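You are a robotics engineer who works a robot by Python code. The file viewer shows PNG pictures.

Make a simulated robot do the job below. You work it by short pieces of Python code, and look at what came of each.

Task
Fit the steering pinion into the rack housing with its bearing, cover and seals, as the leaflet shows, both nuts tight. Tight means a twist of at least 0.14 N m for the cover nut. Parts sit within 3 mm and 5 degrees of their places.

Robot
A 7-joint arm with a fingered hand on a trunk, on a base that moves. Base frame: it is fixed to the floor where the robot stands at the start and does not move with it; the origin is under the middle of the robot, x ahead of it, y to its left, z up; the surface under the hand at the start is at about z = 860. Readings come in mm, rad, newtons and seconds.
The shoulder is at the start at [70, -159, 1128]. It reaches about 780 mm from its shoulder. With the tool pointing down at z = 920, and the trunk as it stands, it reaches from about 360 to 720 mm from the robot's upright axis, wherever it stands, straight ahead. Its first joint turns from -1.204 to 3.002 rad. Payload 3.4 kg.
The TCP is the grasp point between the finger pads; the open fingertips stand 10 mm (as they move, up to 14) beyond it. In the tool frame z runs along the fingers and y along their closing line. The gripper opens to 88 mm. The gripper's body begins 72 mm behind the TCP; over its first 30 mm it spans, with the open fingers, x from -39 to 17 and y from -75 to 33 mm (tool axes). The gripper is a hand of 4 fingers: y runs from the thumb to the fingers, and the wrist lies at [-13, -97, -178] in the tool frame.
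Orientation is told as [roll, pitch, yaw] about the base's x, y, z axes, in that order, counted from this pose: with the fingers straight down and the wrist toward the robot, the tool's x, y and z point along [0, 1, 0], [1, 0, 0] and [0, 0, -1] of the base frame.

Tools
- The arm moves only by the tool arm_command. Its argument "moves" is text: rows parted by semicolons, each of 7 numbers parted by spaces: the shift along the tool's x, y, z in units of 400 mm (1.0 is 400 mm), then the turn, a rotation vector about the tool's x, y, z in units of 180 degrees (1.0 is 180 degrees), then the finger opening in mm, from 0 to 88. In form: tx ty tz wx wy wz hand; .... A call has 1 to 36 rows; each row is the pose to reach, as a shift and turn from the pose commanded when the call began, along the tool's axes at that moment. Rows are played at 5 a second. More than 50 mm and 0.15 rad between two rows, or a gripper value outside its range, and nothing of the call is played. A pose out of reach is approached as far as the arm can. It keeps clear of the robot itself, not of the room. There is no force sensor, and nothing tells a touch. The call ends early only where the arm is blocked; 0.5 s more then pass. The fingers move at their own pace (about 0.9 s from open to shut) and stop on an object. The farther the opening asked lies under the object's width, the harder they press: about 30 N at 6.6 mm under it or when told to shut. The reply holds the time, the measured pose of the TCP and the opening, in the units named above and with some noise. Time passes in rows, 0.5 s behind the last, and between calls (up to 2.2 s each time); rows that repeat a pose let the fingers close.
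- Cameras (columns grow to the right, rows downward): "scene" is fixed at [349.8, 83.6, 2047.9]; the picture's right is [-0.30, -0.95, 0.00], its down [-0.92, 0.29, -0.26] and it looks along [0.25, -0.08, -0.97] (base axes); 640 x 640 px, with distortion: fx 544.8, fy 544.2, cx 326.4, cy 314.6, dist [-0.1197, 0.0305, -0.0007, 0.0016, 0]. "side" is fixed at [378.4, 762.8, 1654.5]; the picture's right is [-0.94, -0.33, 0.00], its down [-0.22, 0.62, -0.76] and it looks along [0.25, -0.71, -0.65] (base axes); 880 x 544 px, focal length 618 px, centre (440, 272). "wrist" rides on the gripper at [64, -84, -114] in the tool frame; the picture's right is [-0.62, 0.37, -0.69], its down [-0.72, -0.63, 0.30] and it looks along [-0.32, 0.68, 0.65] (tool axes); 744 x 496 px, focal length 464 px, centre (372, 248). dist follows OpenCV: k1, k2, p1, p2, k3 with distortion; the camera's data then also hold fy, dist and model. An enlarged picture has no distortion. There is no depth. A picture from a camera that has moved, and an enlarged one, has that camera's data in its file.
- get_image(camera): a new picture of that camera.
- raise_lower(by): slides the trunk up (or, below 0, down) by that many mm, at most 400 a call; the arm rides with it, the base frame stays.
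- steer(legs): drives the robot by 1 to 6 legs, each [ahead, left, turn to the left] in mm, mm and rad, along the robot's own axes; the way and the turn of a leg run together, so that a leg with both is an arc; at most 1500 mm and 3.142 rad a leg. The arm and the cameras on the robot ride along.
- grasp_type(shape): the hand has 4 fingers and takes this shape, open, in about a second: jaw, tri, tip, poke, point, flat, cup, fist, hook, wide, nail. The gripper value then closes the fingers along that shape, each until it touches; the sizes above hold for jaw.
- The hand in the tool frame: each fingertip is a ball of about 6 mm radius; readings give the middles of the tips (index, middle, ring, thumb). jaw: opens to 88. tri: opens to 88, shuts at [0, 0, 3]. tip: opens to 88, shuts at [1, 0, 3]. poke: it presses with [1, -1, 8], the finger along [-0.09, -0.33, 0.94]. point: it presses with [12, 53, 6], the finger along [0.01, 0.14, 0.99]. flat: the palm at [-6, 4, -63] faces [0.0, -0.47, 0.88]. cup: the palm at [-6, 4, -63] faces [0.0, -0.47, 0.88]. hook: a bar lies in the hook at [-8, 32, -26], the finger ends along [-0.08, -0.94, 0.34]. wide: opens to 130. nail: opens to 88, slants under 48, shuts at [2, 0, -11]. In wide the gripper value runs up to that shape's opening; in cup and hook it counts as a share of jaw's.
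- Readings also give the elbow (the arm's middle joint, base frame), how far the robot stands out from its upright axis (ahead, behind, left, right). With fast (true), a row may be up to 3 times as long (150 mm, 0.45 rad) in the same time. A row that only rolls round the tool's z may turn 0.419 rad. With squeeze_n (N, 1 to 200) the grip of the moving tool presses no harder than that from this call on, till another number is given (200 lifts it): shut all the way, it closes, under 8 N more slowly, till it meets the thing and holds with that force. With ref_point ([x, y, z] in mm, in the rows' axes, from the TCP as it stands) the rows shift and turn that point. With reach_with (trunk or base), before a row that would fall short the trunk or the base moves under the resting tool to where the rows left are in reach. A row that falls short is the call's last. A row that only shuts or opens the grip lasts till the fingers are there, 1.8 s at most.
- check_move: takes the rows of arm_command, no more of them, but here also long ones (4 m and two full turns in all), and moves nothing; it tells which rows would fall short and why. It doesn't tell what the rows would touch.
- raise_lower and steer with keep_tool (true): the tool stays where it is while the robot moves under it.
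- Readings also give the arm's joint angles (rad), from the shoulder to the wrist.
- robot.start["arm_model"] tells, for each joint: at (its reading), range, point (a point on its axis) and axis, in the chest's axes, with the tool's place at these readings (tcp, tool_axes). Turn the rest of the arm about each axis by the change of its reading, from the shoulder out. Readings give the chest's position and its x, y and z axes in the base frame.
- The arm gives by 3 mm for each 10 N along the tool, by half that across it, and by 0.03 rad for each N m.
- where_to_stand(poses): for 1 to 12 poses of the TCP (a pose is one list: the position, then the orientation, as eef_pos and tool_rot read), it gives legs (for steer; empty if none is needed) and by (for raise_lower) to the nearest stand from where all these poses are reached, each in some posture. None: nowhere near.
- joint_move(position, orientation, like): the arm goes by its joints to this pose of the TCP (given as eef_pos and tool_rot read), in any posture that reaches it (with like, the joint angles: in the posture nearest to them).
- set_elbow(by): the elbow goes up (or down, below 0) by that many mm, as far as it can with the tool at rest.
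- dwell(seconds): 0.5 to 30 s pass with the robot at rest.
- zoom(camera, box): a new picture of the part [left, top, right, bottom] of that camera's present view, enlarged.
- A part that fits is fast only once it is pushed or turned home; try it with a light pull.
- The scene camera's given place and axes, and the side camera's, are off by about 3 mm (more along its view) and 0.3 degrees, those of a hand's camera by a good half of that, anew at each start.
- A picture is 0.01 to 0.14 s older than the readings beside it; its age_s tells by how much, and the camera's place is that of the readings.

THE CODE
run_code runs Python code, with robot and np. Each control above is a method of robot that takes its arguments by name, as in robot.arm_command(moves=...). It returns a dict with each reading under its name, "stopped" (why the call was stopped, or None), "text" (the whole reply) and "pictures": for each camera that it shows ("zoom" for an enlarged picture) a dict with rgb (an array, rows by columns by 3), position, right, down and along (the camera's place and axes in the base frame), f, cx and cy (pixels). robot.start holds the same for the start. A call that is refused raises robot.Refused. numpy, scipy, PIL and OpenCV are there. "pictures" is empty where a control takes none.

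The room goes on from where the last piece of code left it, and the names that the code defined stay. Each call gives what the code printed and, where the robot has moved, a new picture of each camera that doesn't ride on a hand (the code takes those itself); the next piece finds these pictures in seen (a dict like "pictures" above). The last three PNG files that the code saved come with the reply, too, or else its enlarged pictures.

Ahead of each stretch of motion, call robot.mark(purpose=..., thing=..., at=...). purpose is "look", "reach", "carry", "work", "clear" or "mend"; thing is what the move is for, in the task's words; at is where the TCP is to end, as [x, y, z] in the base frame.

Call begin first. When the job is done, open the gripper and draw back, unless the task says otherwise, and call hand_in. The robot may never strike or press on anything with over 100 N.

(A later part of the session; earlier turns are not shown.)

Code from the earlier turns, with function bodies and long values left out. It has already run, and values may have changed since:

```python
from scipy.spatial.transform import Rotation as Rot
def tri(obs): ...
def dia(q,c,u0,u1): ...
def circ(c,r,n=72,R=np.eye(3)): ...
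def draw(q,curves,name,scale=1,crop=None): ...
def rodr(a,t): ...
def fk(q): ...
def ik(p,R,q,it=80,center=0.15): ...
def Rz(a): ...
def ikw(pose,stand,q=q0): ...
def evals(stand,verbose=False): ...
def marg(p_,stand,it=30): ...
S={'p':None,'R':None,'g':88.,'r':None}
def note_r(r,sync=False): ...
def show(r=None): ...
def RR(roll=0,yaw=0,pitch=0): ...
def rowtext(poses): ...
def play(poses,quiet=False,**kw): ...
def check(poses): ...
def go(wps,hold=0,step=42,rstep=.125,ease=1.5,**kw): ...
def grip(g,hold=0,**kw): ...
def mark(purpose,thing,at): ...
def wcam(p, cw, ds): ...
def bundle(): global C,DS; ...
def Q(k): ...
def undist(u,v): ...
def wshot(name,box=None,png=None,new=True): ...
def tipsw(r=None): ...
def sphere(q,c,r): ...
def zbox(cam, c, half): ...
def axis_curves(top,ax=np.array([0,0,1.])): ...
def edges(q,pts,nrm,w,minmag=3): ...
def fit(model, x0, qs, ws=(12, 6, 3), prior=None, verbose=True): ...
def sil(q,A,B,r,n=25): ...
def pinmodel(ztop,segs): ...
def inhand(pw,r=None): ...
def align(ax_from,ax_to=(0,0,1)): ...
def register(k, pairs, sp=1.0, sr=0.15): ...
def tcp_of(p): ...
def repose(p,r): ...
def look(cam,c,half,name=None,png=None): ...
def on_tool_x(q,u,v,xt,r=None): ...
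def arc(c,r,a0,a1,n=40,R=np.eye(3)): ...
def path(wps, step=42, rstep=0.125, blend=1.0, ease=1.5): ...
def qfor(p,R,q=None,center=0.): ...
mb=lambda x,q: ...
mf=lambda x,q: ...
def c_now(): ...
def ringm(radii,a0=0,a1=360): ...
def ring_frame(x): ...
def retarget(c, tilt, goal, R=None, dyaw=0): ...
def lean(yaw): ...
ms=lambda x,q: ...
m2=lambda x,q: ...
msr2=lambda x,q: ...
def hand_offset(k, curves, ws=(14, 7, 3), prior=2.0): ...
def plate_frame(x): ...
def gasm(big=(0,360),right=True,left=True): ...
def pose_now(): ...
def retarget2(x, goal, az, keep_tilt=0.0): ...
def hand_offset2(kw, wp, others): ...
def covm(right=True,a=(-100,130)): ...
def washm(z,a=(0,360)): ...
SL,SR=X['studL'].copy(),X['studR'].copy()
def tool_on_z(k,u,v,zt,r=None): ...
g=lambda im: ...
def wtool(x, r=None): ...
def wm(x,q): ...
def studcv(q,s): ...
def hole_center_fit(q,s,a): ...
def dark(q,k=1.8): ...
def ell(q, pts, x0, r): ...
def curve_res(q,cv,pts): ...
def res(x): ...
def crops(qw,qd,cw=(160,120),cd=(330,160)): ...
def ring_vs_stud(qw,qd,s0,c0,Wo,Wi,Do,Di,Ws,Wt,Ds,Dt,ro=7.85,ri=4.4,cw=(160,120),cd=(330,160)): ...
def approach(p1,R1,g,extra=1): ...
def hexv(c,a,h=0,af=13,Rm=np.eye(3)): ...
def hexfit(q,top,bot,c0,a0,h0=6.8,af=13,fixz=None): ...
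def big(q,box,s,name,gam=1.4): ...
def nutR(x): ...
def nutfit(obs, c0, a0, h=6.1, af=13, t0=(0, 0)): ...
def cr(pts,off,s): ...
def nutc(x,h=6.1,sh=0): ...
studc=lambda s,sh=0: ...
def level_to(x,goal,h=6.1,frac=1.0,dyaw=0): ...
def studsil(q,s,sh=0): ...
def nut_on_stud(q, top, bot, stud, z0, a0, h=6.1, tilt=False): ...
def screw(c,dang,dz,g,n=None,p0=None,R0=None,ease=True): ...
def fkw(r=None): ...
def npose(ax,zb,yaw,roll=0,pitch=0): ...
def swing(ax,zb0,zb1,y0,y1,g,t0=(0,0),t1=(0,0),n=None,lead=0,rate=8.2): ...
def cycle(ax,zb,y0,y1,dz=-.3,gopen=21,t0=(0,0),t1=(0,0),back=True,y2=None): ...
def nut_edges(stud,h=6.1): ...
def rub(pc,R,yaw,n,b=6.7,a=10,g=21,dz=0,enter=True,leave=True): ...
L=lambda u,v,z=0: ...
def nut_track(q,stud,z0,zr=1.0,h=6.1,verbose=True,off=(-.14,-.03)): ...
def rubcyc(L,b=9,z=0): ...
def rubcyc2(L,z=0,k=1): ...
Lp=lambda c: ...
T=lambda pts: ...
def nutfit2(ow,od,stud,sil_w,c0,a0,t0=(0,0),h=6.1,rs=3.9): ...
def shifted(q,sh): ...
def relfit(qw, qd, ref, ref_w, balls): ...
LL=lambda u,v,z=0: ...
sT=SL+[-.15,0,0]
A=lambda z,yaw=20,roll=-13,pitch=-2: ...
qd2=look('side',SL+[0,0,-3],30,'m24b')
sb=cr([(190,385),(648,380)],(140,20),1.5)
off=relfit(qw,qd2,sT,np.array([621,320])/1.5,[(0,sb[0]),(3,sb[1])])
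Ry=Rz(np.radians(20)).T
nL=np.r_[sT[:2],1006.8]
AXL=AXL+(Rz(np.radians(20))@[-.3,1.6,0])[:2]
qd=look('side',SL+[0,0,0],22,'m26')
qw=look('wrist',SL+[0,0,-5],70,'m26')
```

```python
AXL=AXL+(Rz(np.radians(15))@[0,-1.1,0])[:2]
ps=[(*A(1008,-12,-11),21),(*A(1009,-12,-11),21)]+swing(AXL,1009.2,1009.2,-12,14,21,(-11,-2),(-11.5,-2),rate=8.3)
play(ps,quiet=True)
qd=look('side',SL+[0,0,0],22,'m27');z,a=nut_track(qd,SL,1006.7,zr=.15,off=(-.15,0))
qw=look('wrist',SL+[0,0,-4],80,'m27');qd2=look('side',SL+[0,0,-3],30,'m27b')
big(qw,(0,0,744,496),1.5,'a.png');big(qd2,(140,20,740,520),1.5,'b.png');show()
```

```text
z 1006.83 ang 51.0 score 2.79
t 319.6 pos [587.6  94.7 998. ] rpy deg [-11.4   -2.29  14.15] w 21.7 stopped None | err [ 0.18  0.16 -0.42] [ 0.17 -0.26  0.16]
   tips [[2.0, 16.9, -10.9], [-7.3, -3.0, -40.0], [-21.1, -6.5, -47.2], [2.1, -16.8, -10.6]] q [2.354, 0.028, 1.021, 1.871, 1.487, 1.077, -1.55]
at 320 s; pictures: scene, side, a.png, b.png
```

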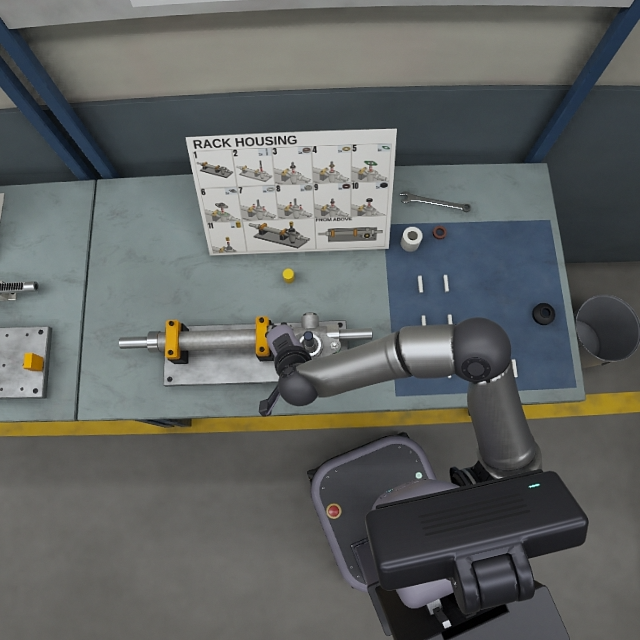

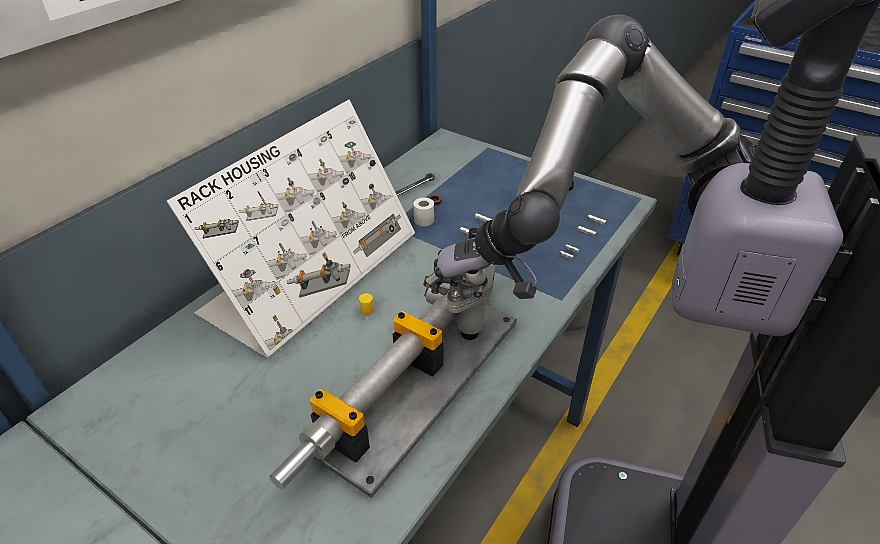

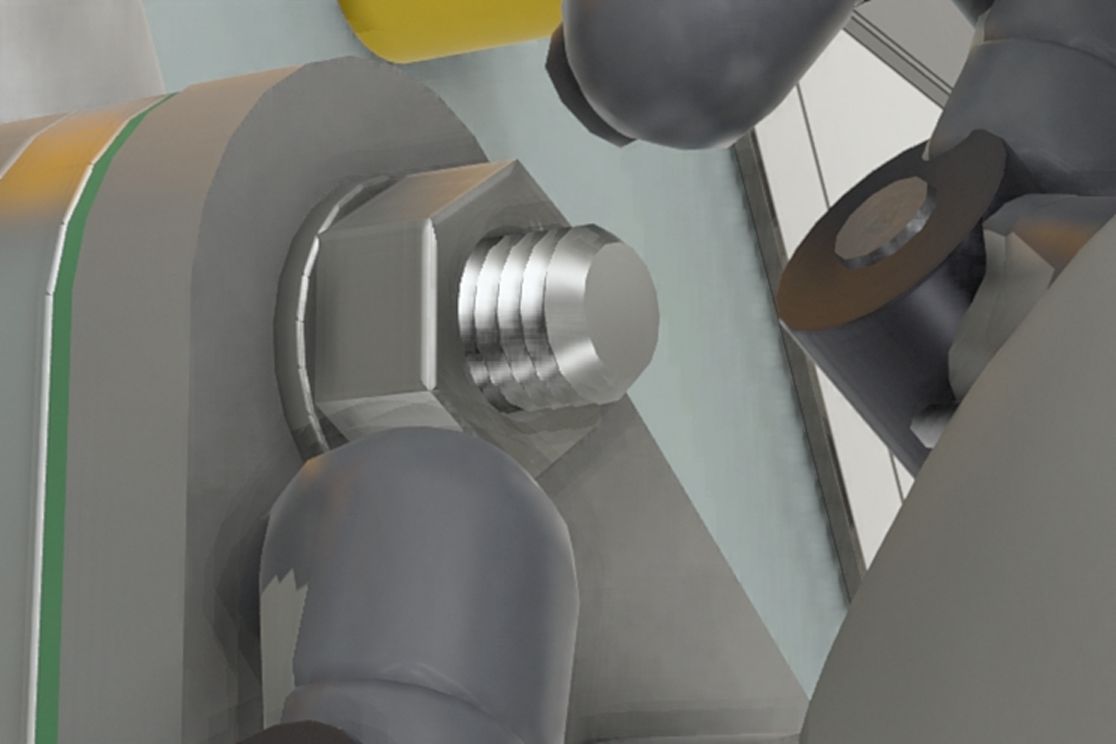

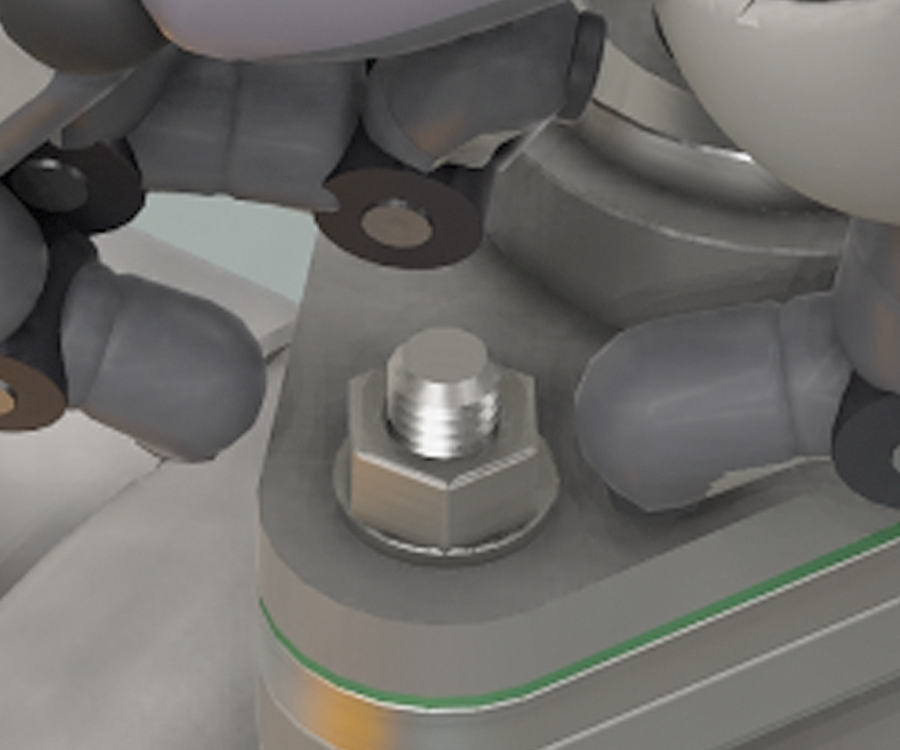

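```python
sb=cr([(189,384),(655,425)],(140,20),1.5)
off=relfit(qw,qd2,sT,np.array([621,313])/1.5,[(0,sb[0]),(3,sb[1])]);Ry=Rz(np.radians(14)).T
for k,(a,b) in enumerate(zip(cr([(676,37),(419,583)],(0,0),1.5),sb)):
    c,e=tri([(shifted(qw,off),*a),(qd2,*b)]);print(Ry@(c-nL),e,'by reading',Ry@(tipsw()[[0,3][k]]+off-nL))
A=lambda z,yaw=14,roll=-11.5,pitch=-2:npose(AXL,z,yaw,roll,pitch)
play([(*A(1009.2),0),(*A(1006),0),(*A(1002.8),0)],squeeze_n=12,quiet=True)
play([(*A(1002,12),0),(*A(1002,8),0),(*A(1002,4),0),(*A(1002,2),0)],squeeze_n=30)
print(fkw()[0]-S['p'])
qd=look('side',SL+[0,0,0],22,'m28');z,a=nut_track(qd,SL,1006.7,zr=.15,off=(-.15,0))
qw=look('wrist',SL+[0,0,-5],70,'m28')
big(qd,(240,120,640,460),2.2,'b.png');big(qw,(0,0,744,496),1.5,'c.png')
```

```text
[17.82  0.88  2.52] [0.07, 0.07] by reading [18.33  0.94  3.12]
[-14.8    0.41   1.44] [0.4, 0.4] by reading [-15.33   0.89   1.45]
t 323.2 pos [587.1  96.3 995.8] rpy deg [-11.17  -2.46   2.12] w 5.0 stopped None | err [0.52 2.33 4.58] [ 0.34 -0.45  0.13]
   tips [[3.0, 6.7, -10.6], [-6.6, -2.8, -49.8], [-21.0, -3.1, -54.8], [0.1, -8.7, -12.1]] q [2.342, -0.051, 1.023, 1.787, 1.58, 1.194, -1.426]
[ 0.27 -0.24  5.78]
z 1006.78 ang 46.0 score 1.50
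at 323 s; pictures: scene, side, b.png, c.png
```

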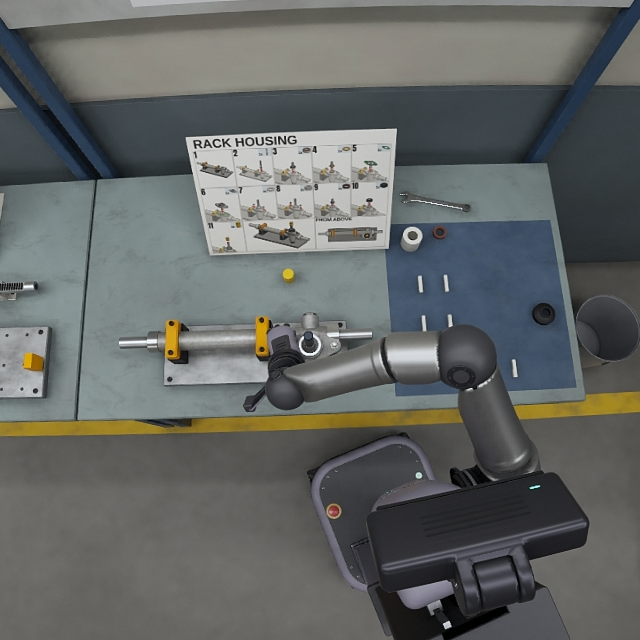

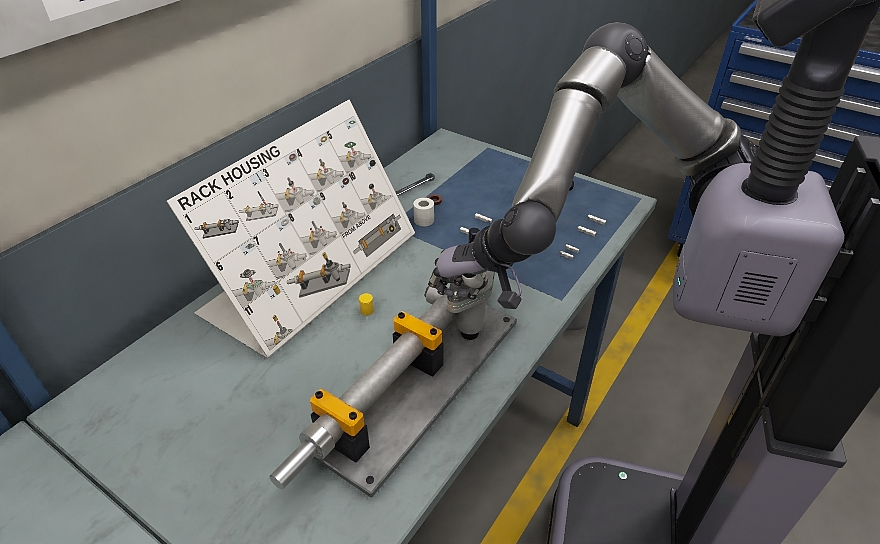

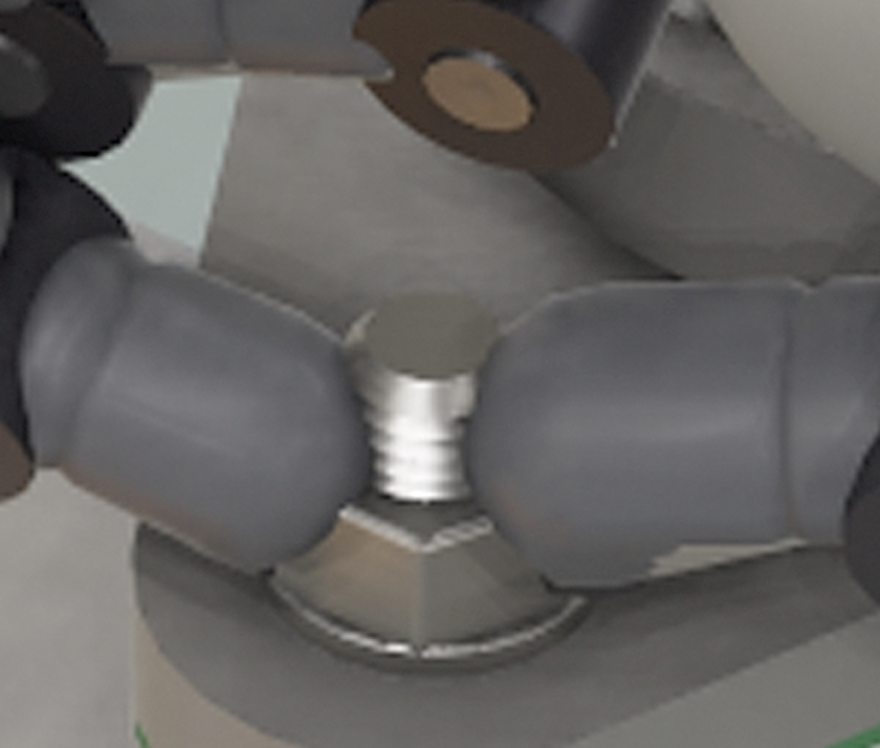

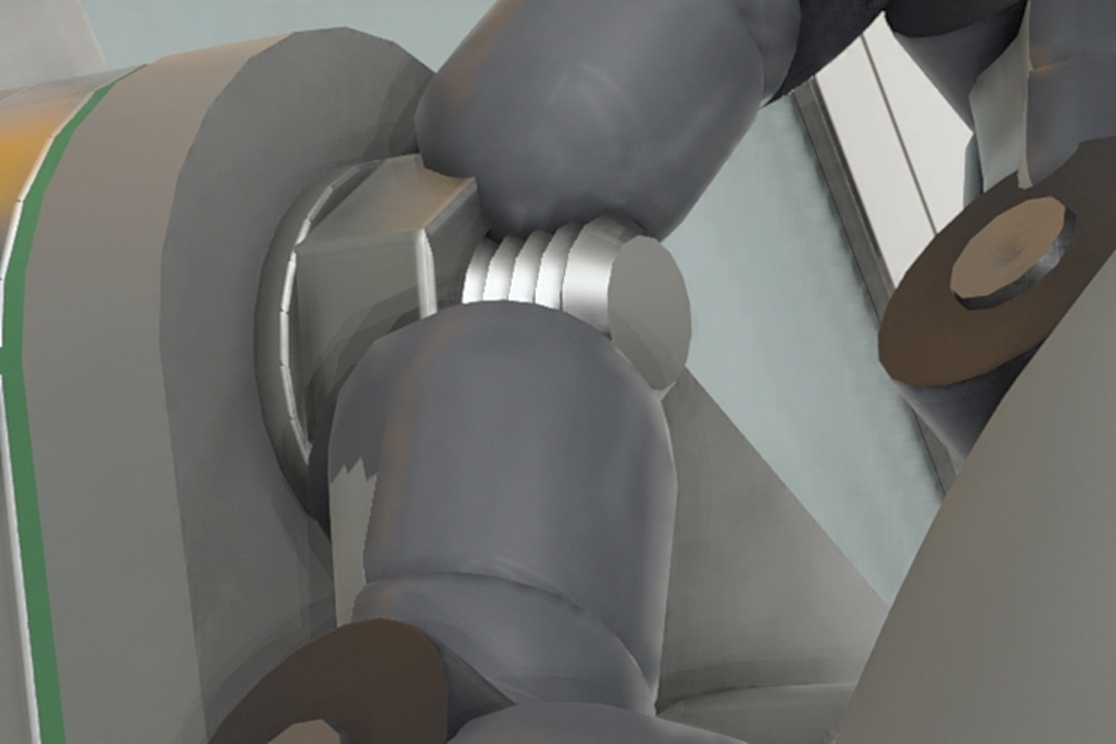

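```python
play([(*A(1002,-2),0),(*A(1002,-7),0),(*A(1002,-11),0)])
print(fkw()[0]-S['p'])
qd=look('side',SL+[0,0,0],22,'m29');z,a=nut_track(qd,SL,1006.7,zr=.15,off=(-.15,0))
qw=look('wrist',SL+[0,0,-5],70,'m29')
big(qd,(240,120,640,460),2.2,'b.png');big(qw,(0,0,744,496),1.5,'c.png')
```

```text
t 324.4 pos [585.4  96.  996.1] rpy deg [-11.12  -2.29 -10.6 ] w 4.1 stopped None | err [-0.16  2.45  4.88] [ 0.32 -0.36  0.41]
   tips [[3.6, 7.4, -10.8], [-6.6, -2.8, -49.8], [-21.0, -3.1, -54.8], [-0.6, -9.3, -13.9]] q [2.325, -0.124, 1.023, 1.682, 1.689, 1.318, -1.314]
[0.62 0.19 6.1 ]
z 1006.43 ang 10.0 score 1.41
at 324 s; pictures: scene, side, b.png, c.png
```

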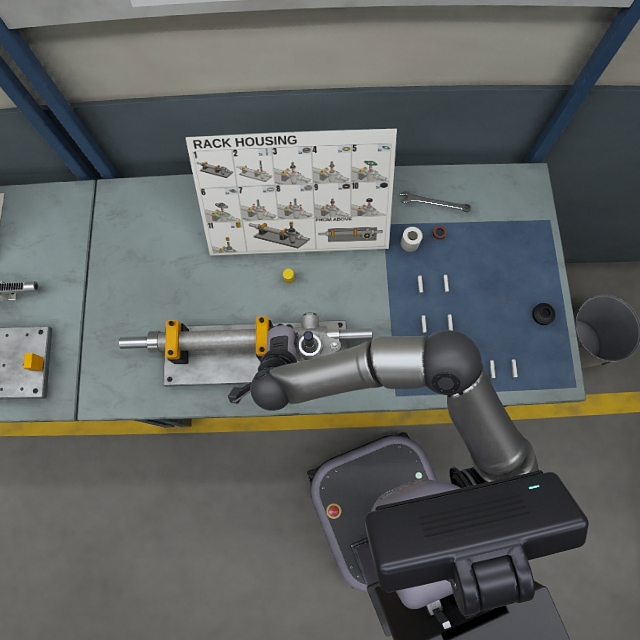

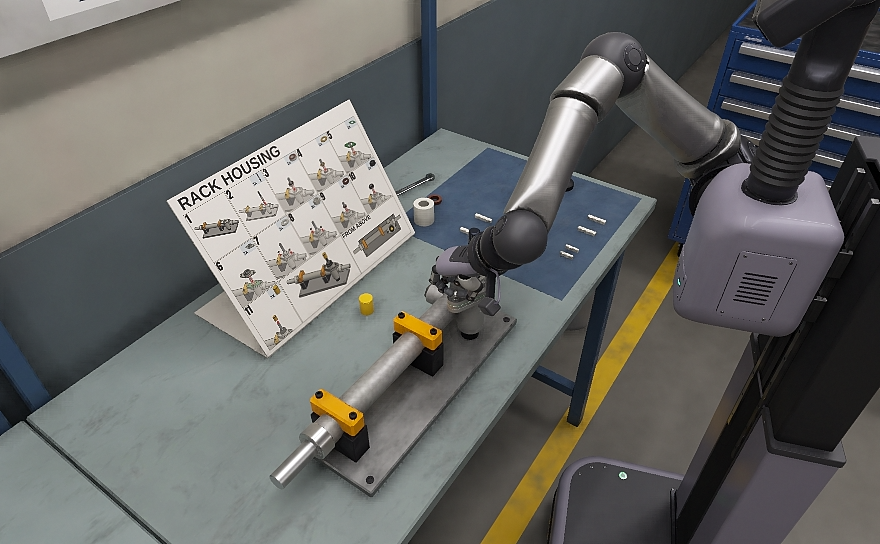

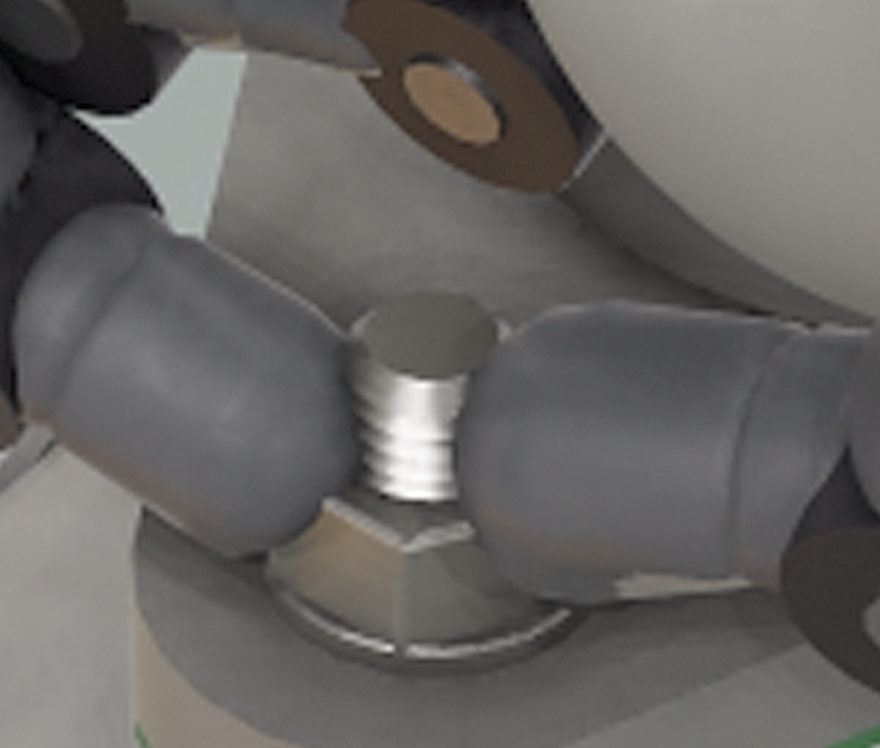

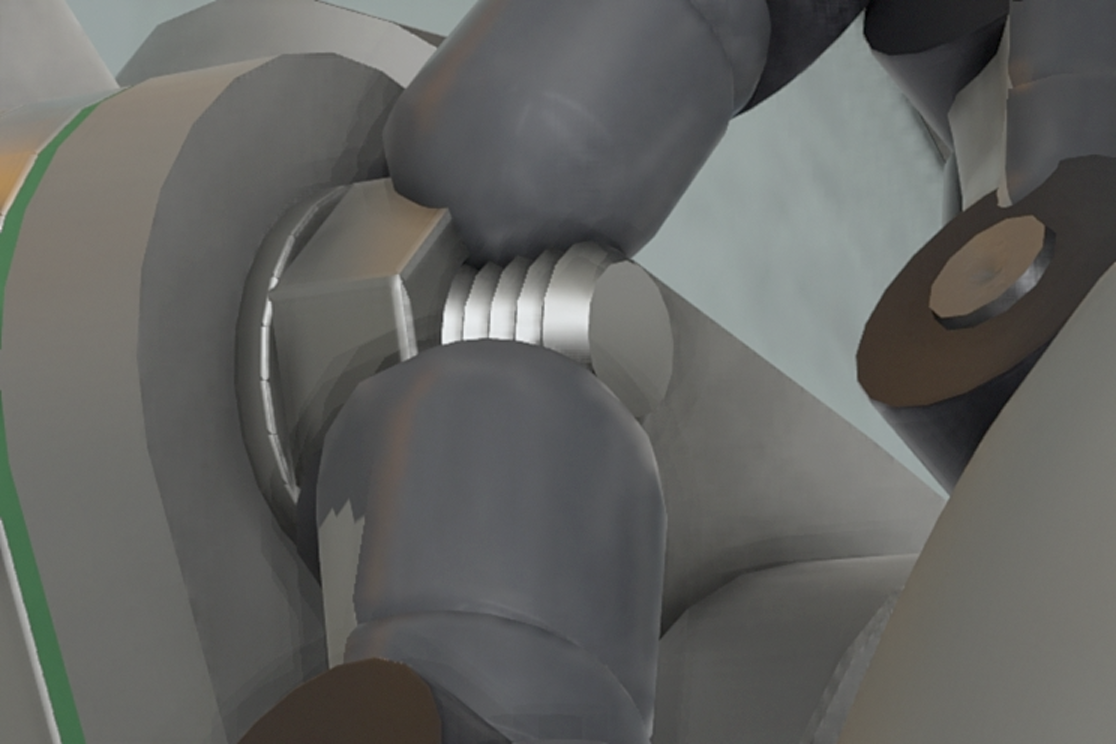

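```python
play([(*A(1002,-15),0),(*A(1002,-20),0),(*A(1002,-24),0)])
print(fkw()[0]-S['p'])
qd=look('side',SL+[0,0,0],22,'m30')
qw=look('wrist',SL+[0,0,-5],70,'m30')
big(qd,(240,120,640,460),2.2,'b.png');big(qw,(0,0,744,496),1.5,'c.png')
```

```text
t 325.4 pos [585.2  96.3 996. ] rpy deg [-10.94  -2.35 -23.38] w 4.0 stopped None | err [0.72 2.92 4.78] [ 0.37 -0.54  0.64]
   tips [[3.6, 7.4, -10.8], [-6.6, -2.8, -49.8], [-21.0, -3.1, -54.8], [-1.8, -9.0, -13.3]] q [2.3, -0.188, 1.016, 1.567, 1.794, 1.435, -1.206]
[0.86 0.45 6.69]
at 325 s; pictures: scene, side, b.png, c.png
```

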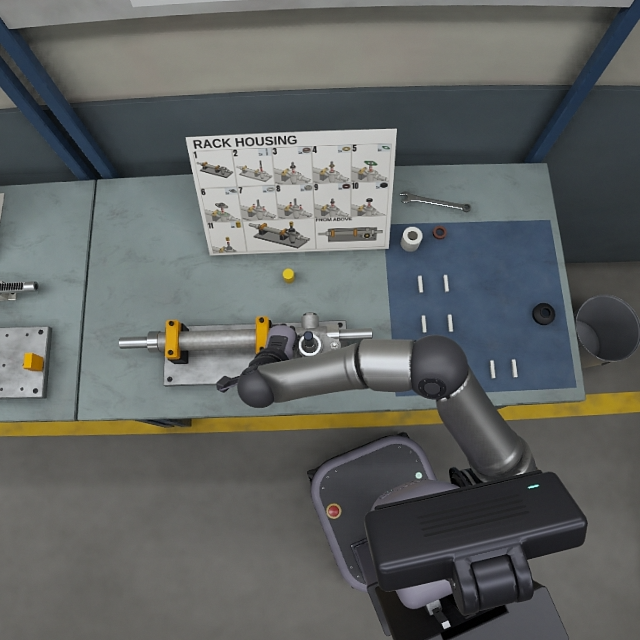

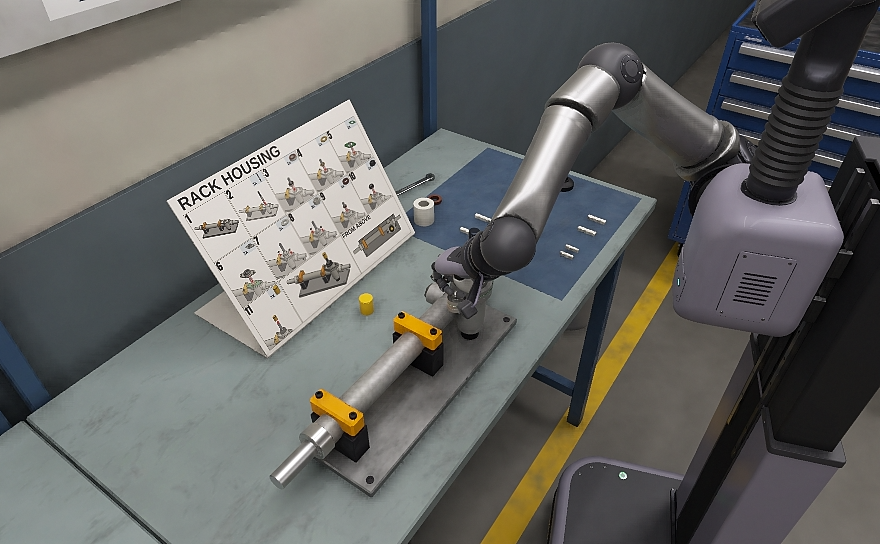

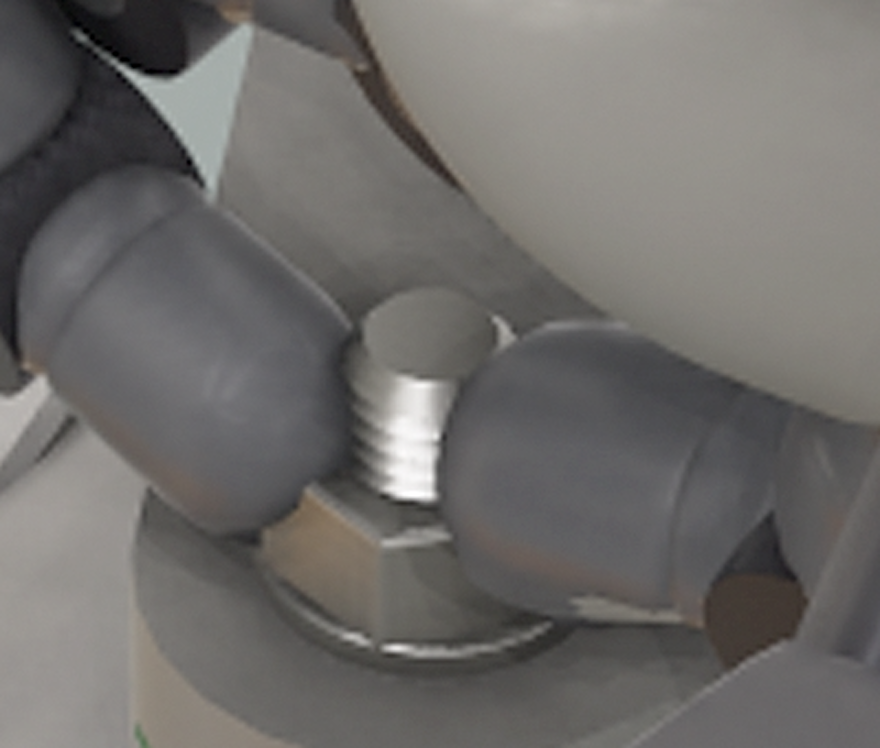

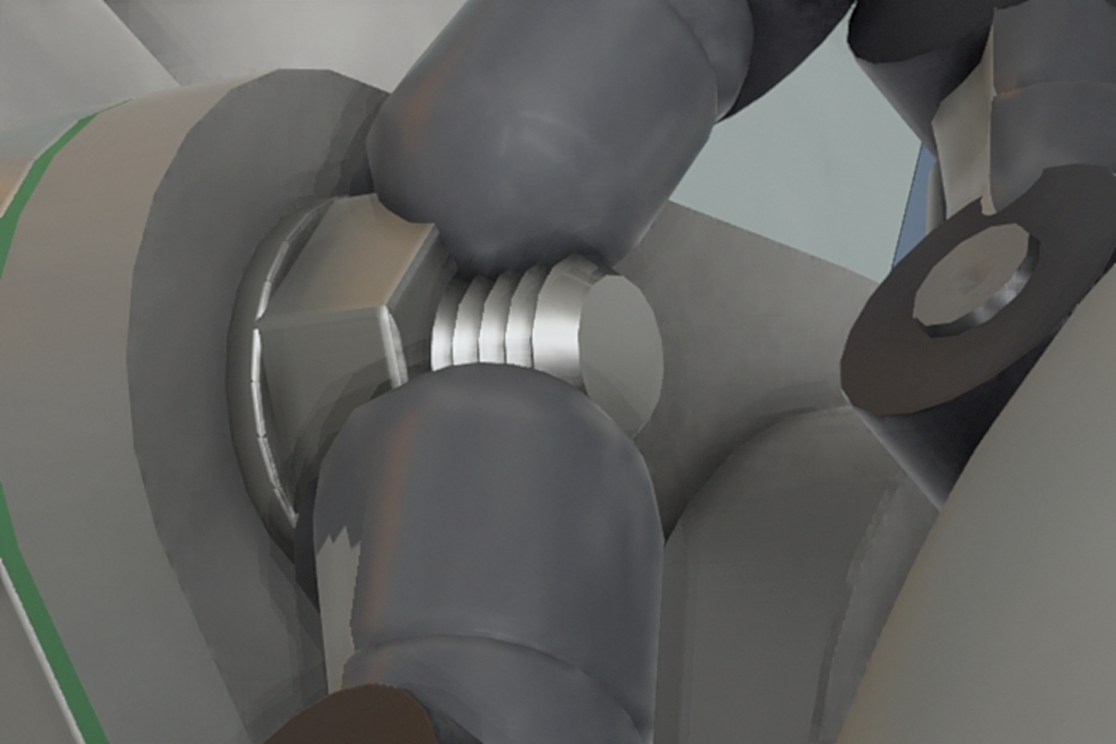

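```python
play([(*A(1002,-28),0),(*A(1002,-33),0),(*A(1002,-35),0)])
print(fkw()[0]-S['p'],np.degrees(Rot.from_matrix(fkw()[1]@S['R'].T).as_rotvec()))
qd=look('side',SL+[0,0,0],22,'m31')
qw=look('wrist',SL+[0,0,-5],70,'m31')
big(qd,(240,120,640,460),2.2,'b.png');big(qw,(0,0,744,496),1.5,'c.png')
```

```text
t 326.5 pos [584.4  94.7 995.6] rpy deg [-11.12  -2.29 -34.72] w 3.0 stopped None | err [0.86 1.27 4.38] [ 0.15 -0.46  0.29]
   tips [[3.6, 7.4, -10.8], [-6.6, -2.8, -49.8], [-21.0, -3.1, -54.8], [-1.8, -9.0, -13.3]] q [2.265, -0.244, 1.002, 1.445, 1.888, 1.545, -1.117]
[1.19 0.21 6.57] [ 0.34 -0.44  0.13]
at 327 s; pictures: scene, side, b.png, c.png
```

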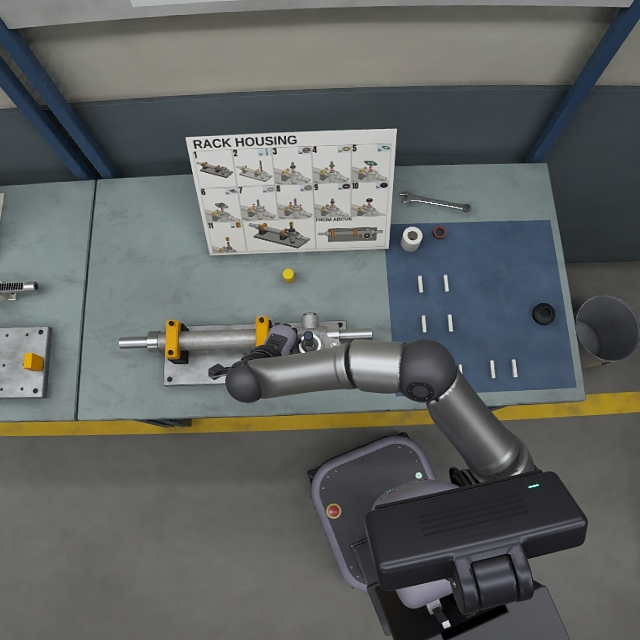

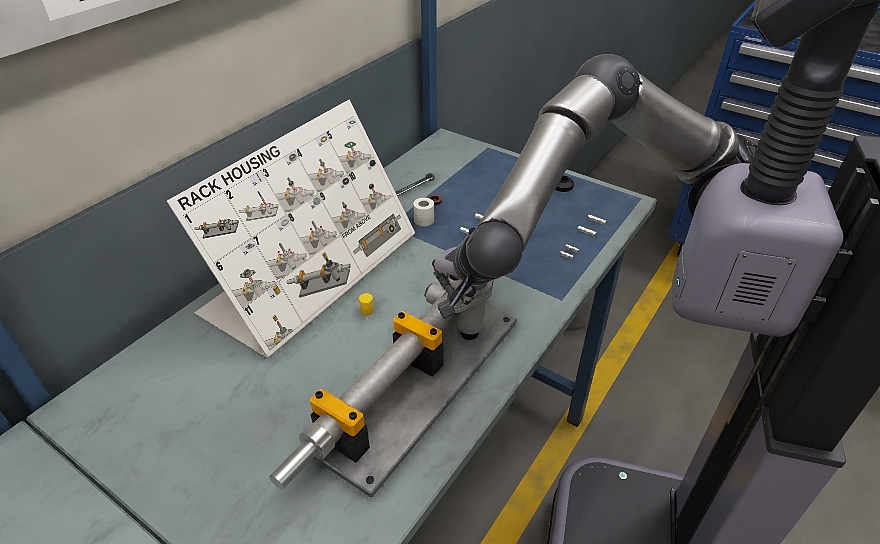

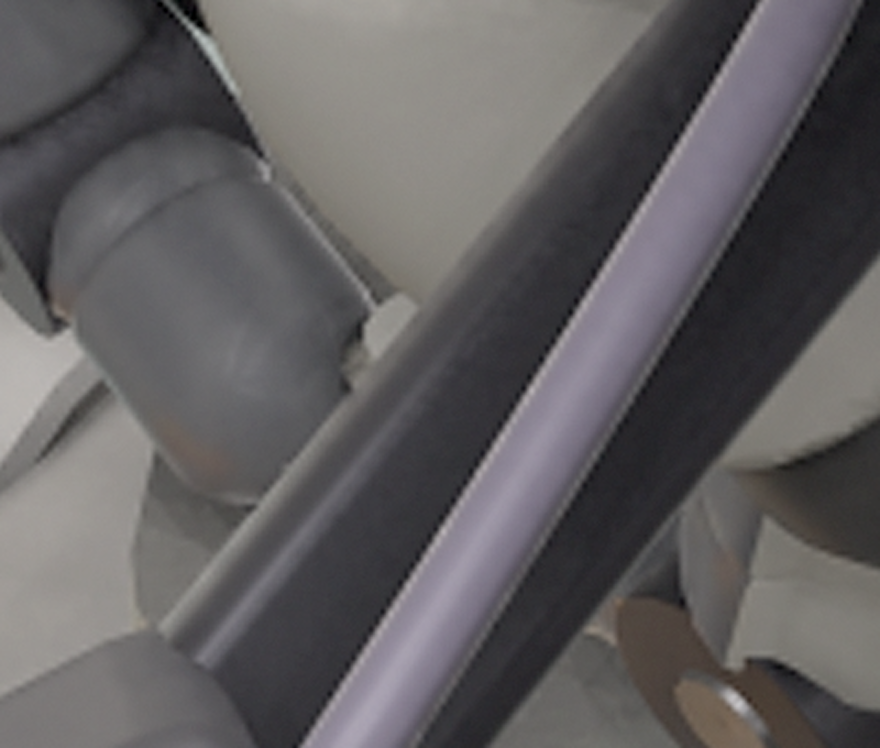

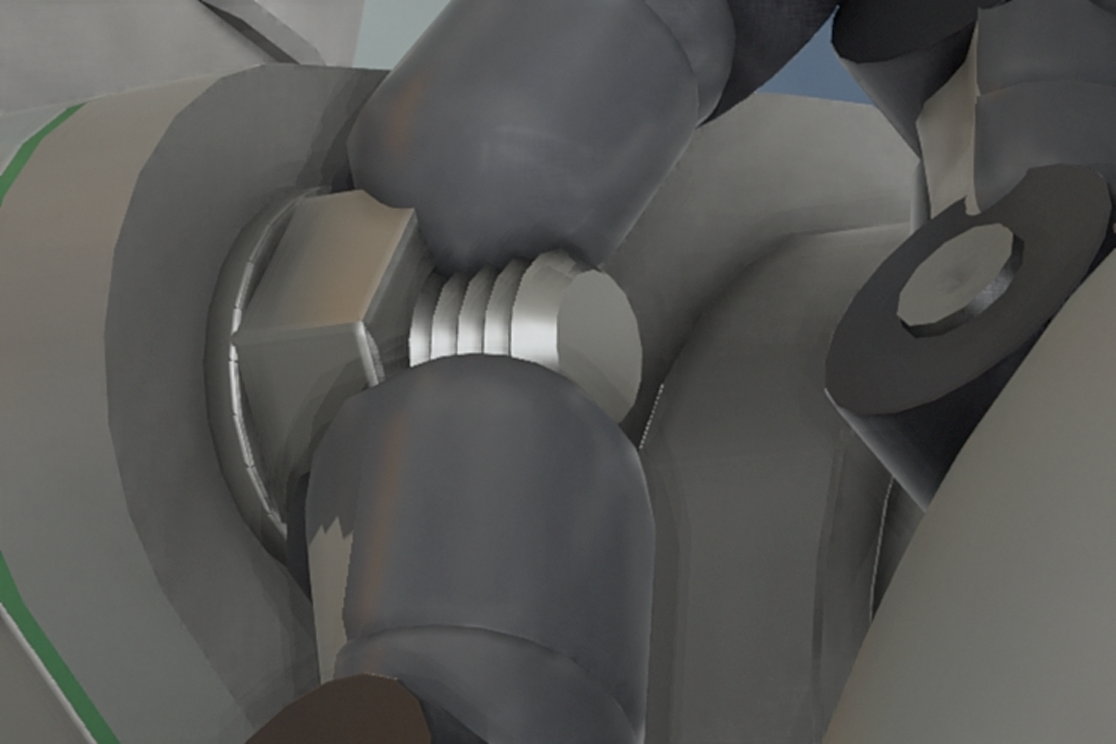

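```python
mark('clear','cover nut',A(1128,-10,-8)[0])
play([(*A(1006,-35),21),(*A(1009.5,-35),21)],quiet=True)
ps=path([(A(1030,-31,-12)[0]+[0,3,0],A(1030,-31,-12)[1],21,20),(A(1128,-12,-9)[0]+[0,6,0],A(1128,-12,-9)[1],21,36)],ease=1.5)
check(ps);play(ps)
qd=look('side',SL+[0,0,0],22,'m32');z,a=nut_track(qd,SL,1006.7,zr=.3,off=(-.15,0))
qr=look('side',SR+[0,0,0],22,'r1');z,a=nut_track(qr,SR,1006.9,zr=.3)
big(qd,(240,120,640,460),2.2,'a.png');big(qr,(240,120,640,460),2.2,'b.png')
```

```text
every row is in reach
fingertips at the last pose, as now bent (base frame): [[603.0, 100.0, 1127.0], [580.0, 101.0, 1162.0], [575.0, 89.0, 1170.0], [568.0, 105.0, 1128.0]]
t 329.1 pos [ 585.6  100.4 1116.1] rpy deg [ -8.77  -2.12 -12.09] w 22.6 stopped None | err [ 0.01  0.4  -0.94] [ 0.2  -0.17 -0.08]
   tips [[1.5, 17.0, -10.6], [-6.5, -3.9, -40.0], [-20.8, -6.6, -47.1], [1.8, -17.5, -11.6]] q [2.466, -0.038, 1.176, 1.532, 1.831, 1.494, -1.534]
z 1006.81 ang 25.5 score 2.17
z 1006.99 ang 29.0 score 2.51
at 329 s; pictures: scene, side, a.png, b.png
```

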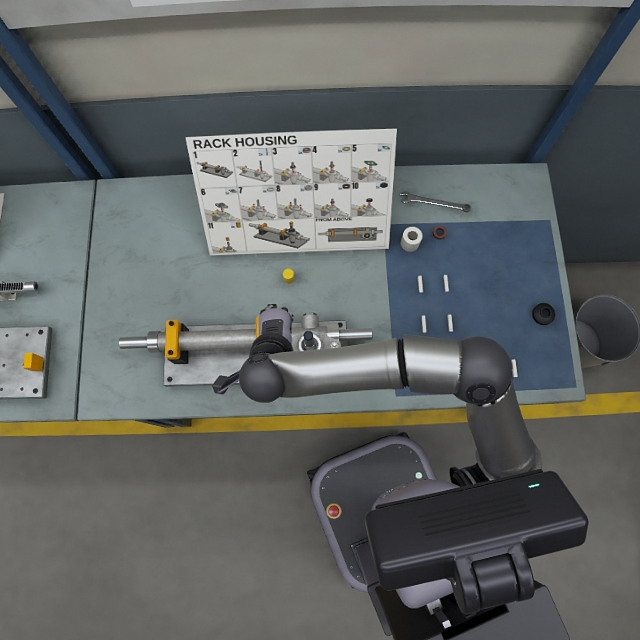

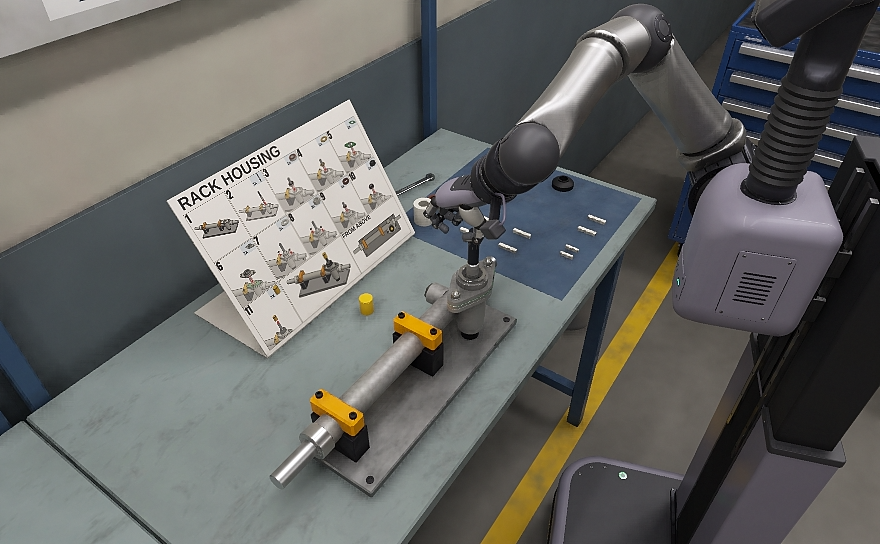

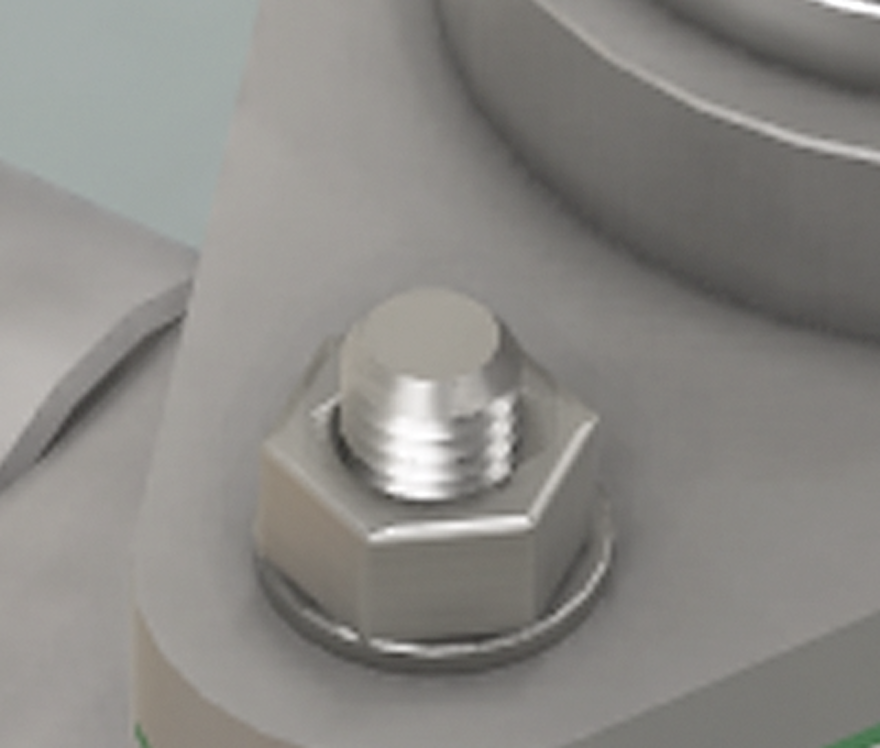

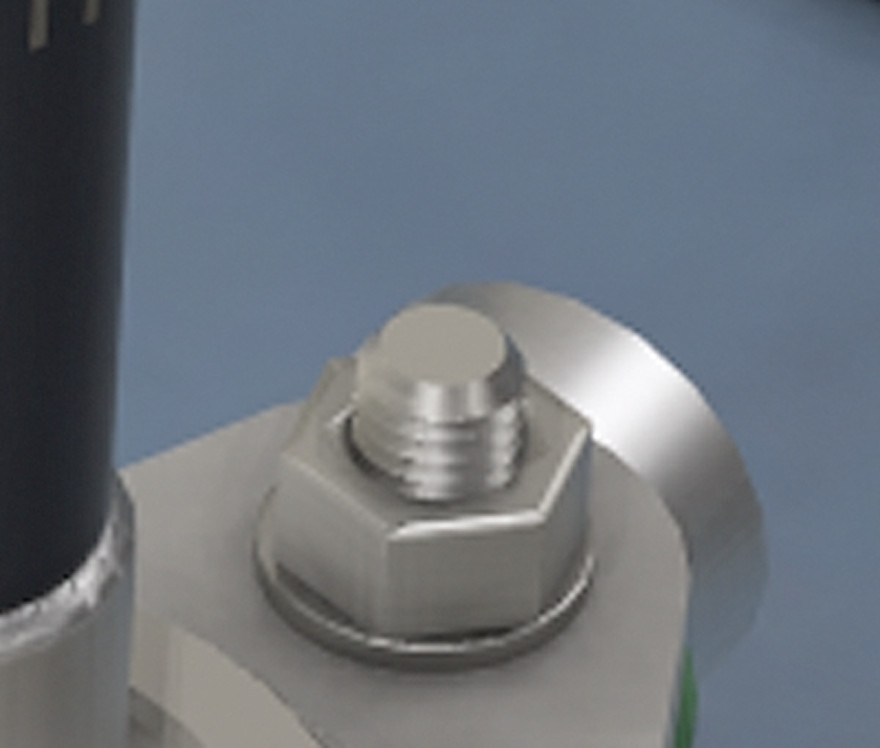

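```python
AXL=AXL+(Rz(np.radians(-20))@[0,-.6,0])[:2]
A=lambda z,yaw=-10,roll=-11,pitch=-2:npose(AXL,z,yaw,roll,pitch)
mark('reach','cover nut',A(1009.2)[0])
ps=path([(A(1030)[0]+[0,3,0],A(1030)[1],21,36),(A(1009.2)[0],None,21,14)],ease=1.5);check(ps);play(ps)
qw=look('wrist',SL+[0,0,-4],80,'m33');qd2=look('side',SL+[0,0,-3],30,'m33b')
big(qw,(0,0,744,496),1.5,'a.png');big(qd2,(140,20,740,520),1.5,'b.png')
```

```text
every row is in reach
fingertips at the last pose, as now bent (base frame): [[602.0, 94.0, 1008.0], [580.0, 95.0, 1038.0], [575.0, 83.0, 1048.0], [568.0, 100.0, 1007.0]]
t 330.7 pos [584.6  94.9 998. ] rpy deg [-10.94  -2.18 -10.14] w 22.6 stopped None | err [-0.86  1.79 -0.38] [ 0.02 -0.18 -0.14]
   tips [[1.5, 17.0, -10.6], [-6.5, -3.9, -40.0], [-20.8, -6.6, -47.1], [1.8, -17.5, -11.6]] q [2.337, -0.112, 1.025, 1.702, 1.689, 1.309, -1.314]
at 331 s; pictures: scene, side, a.png, b.png
```

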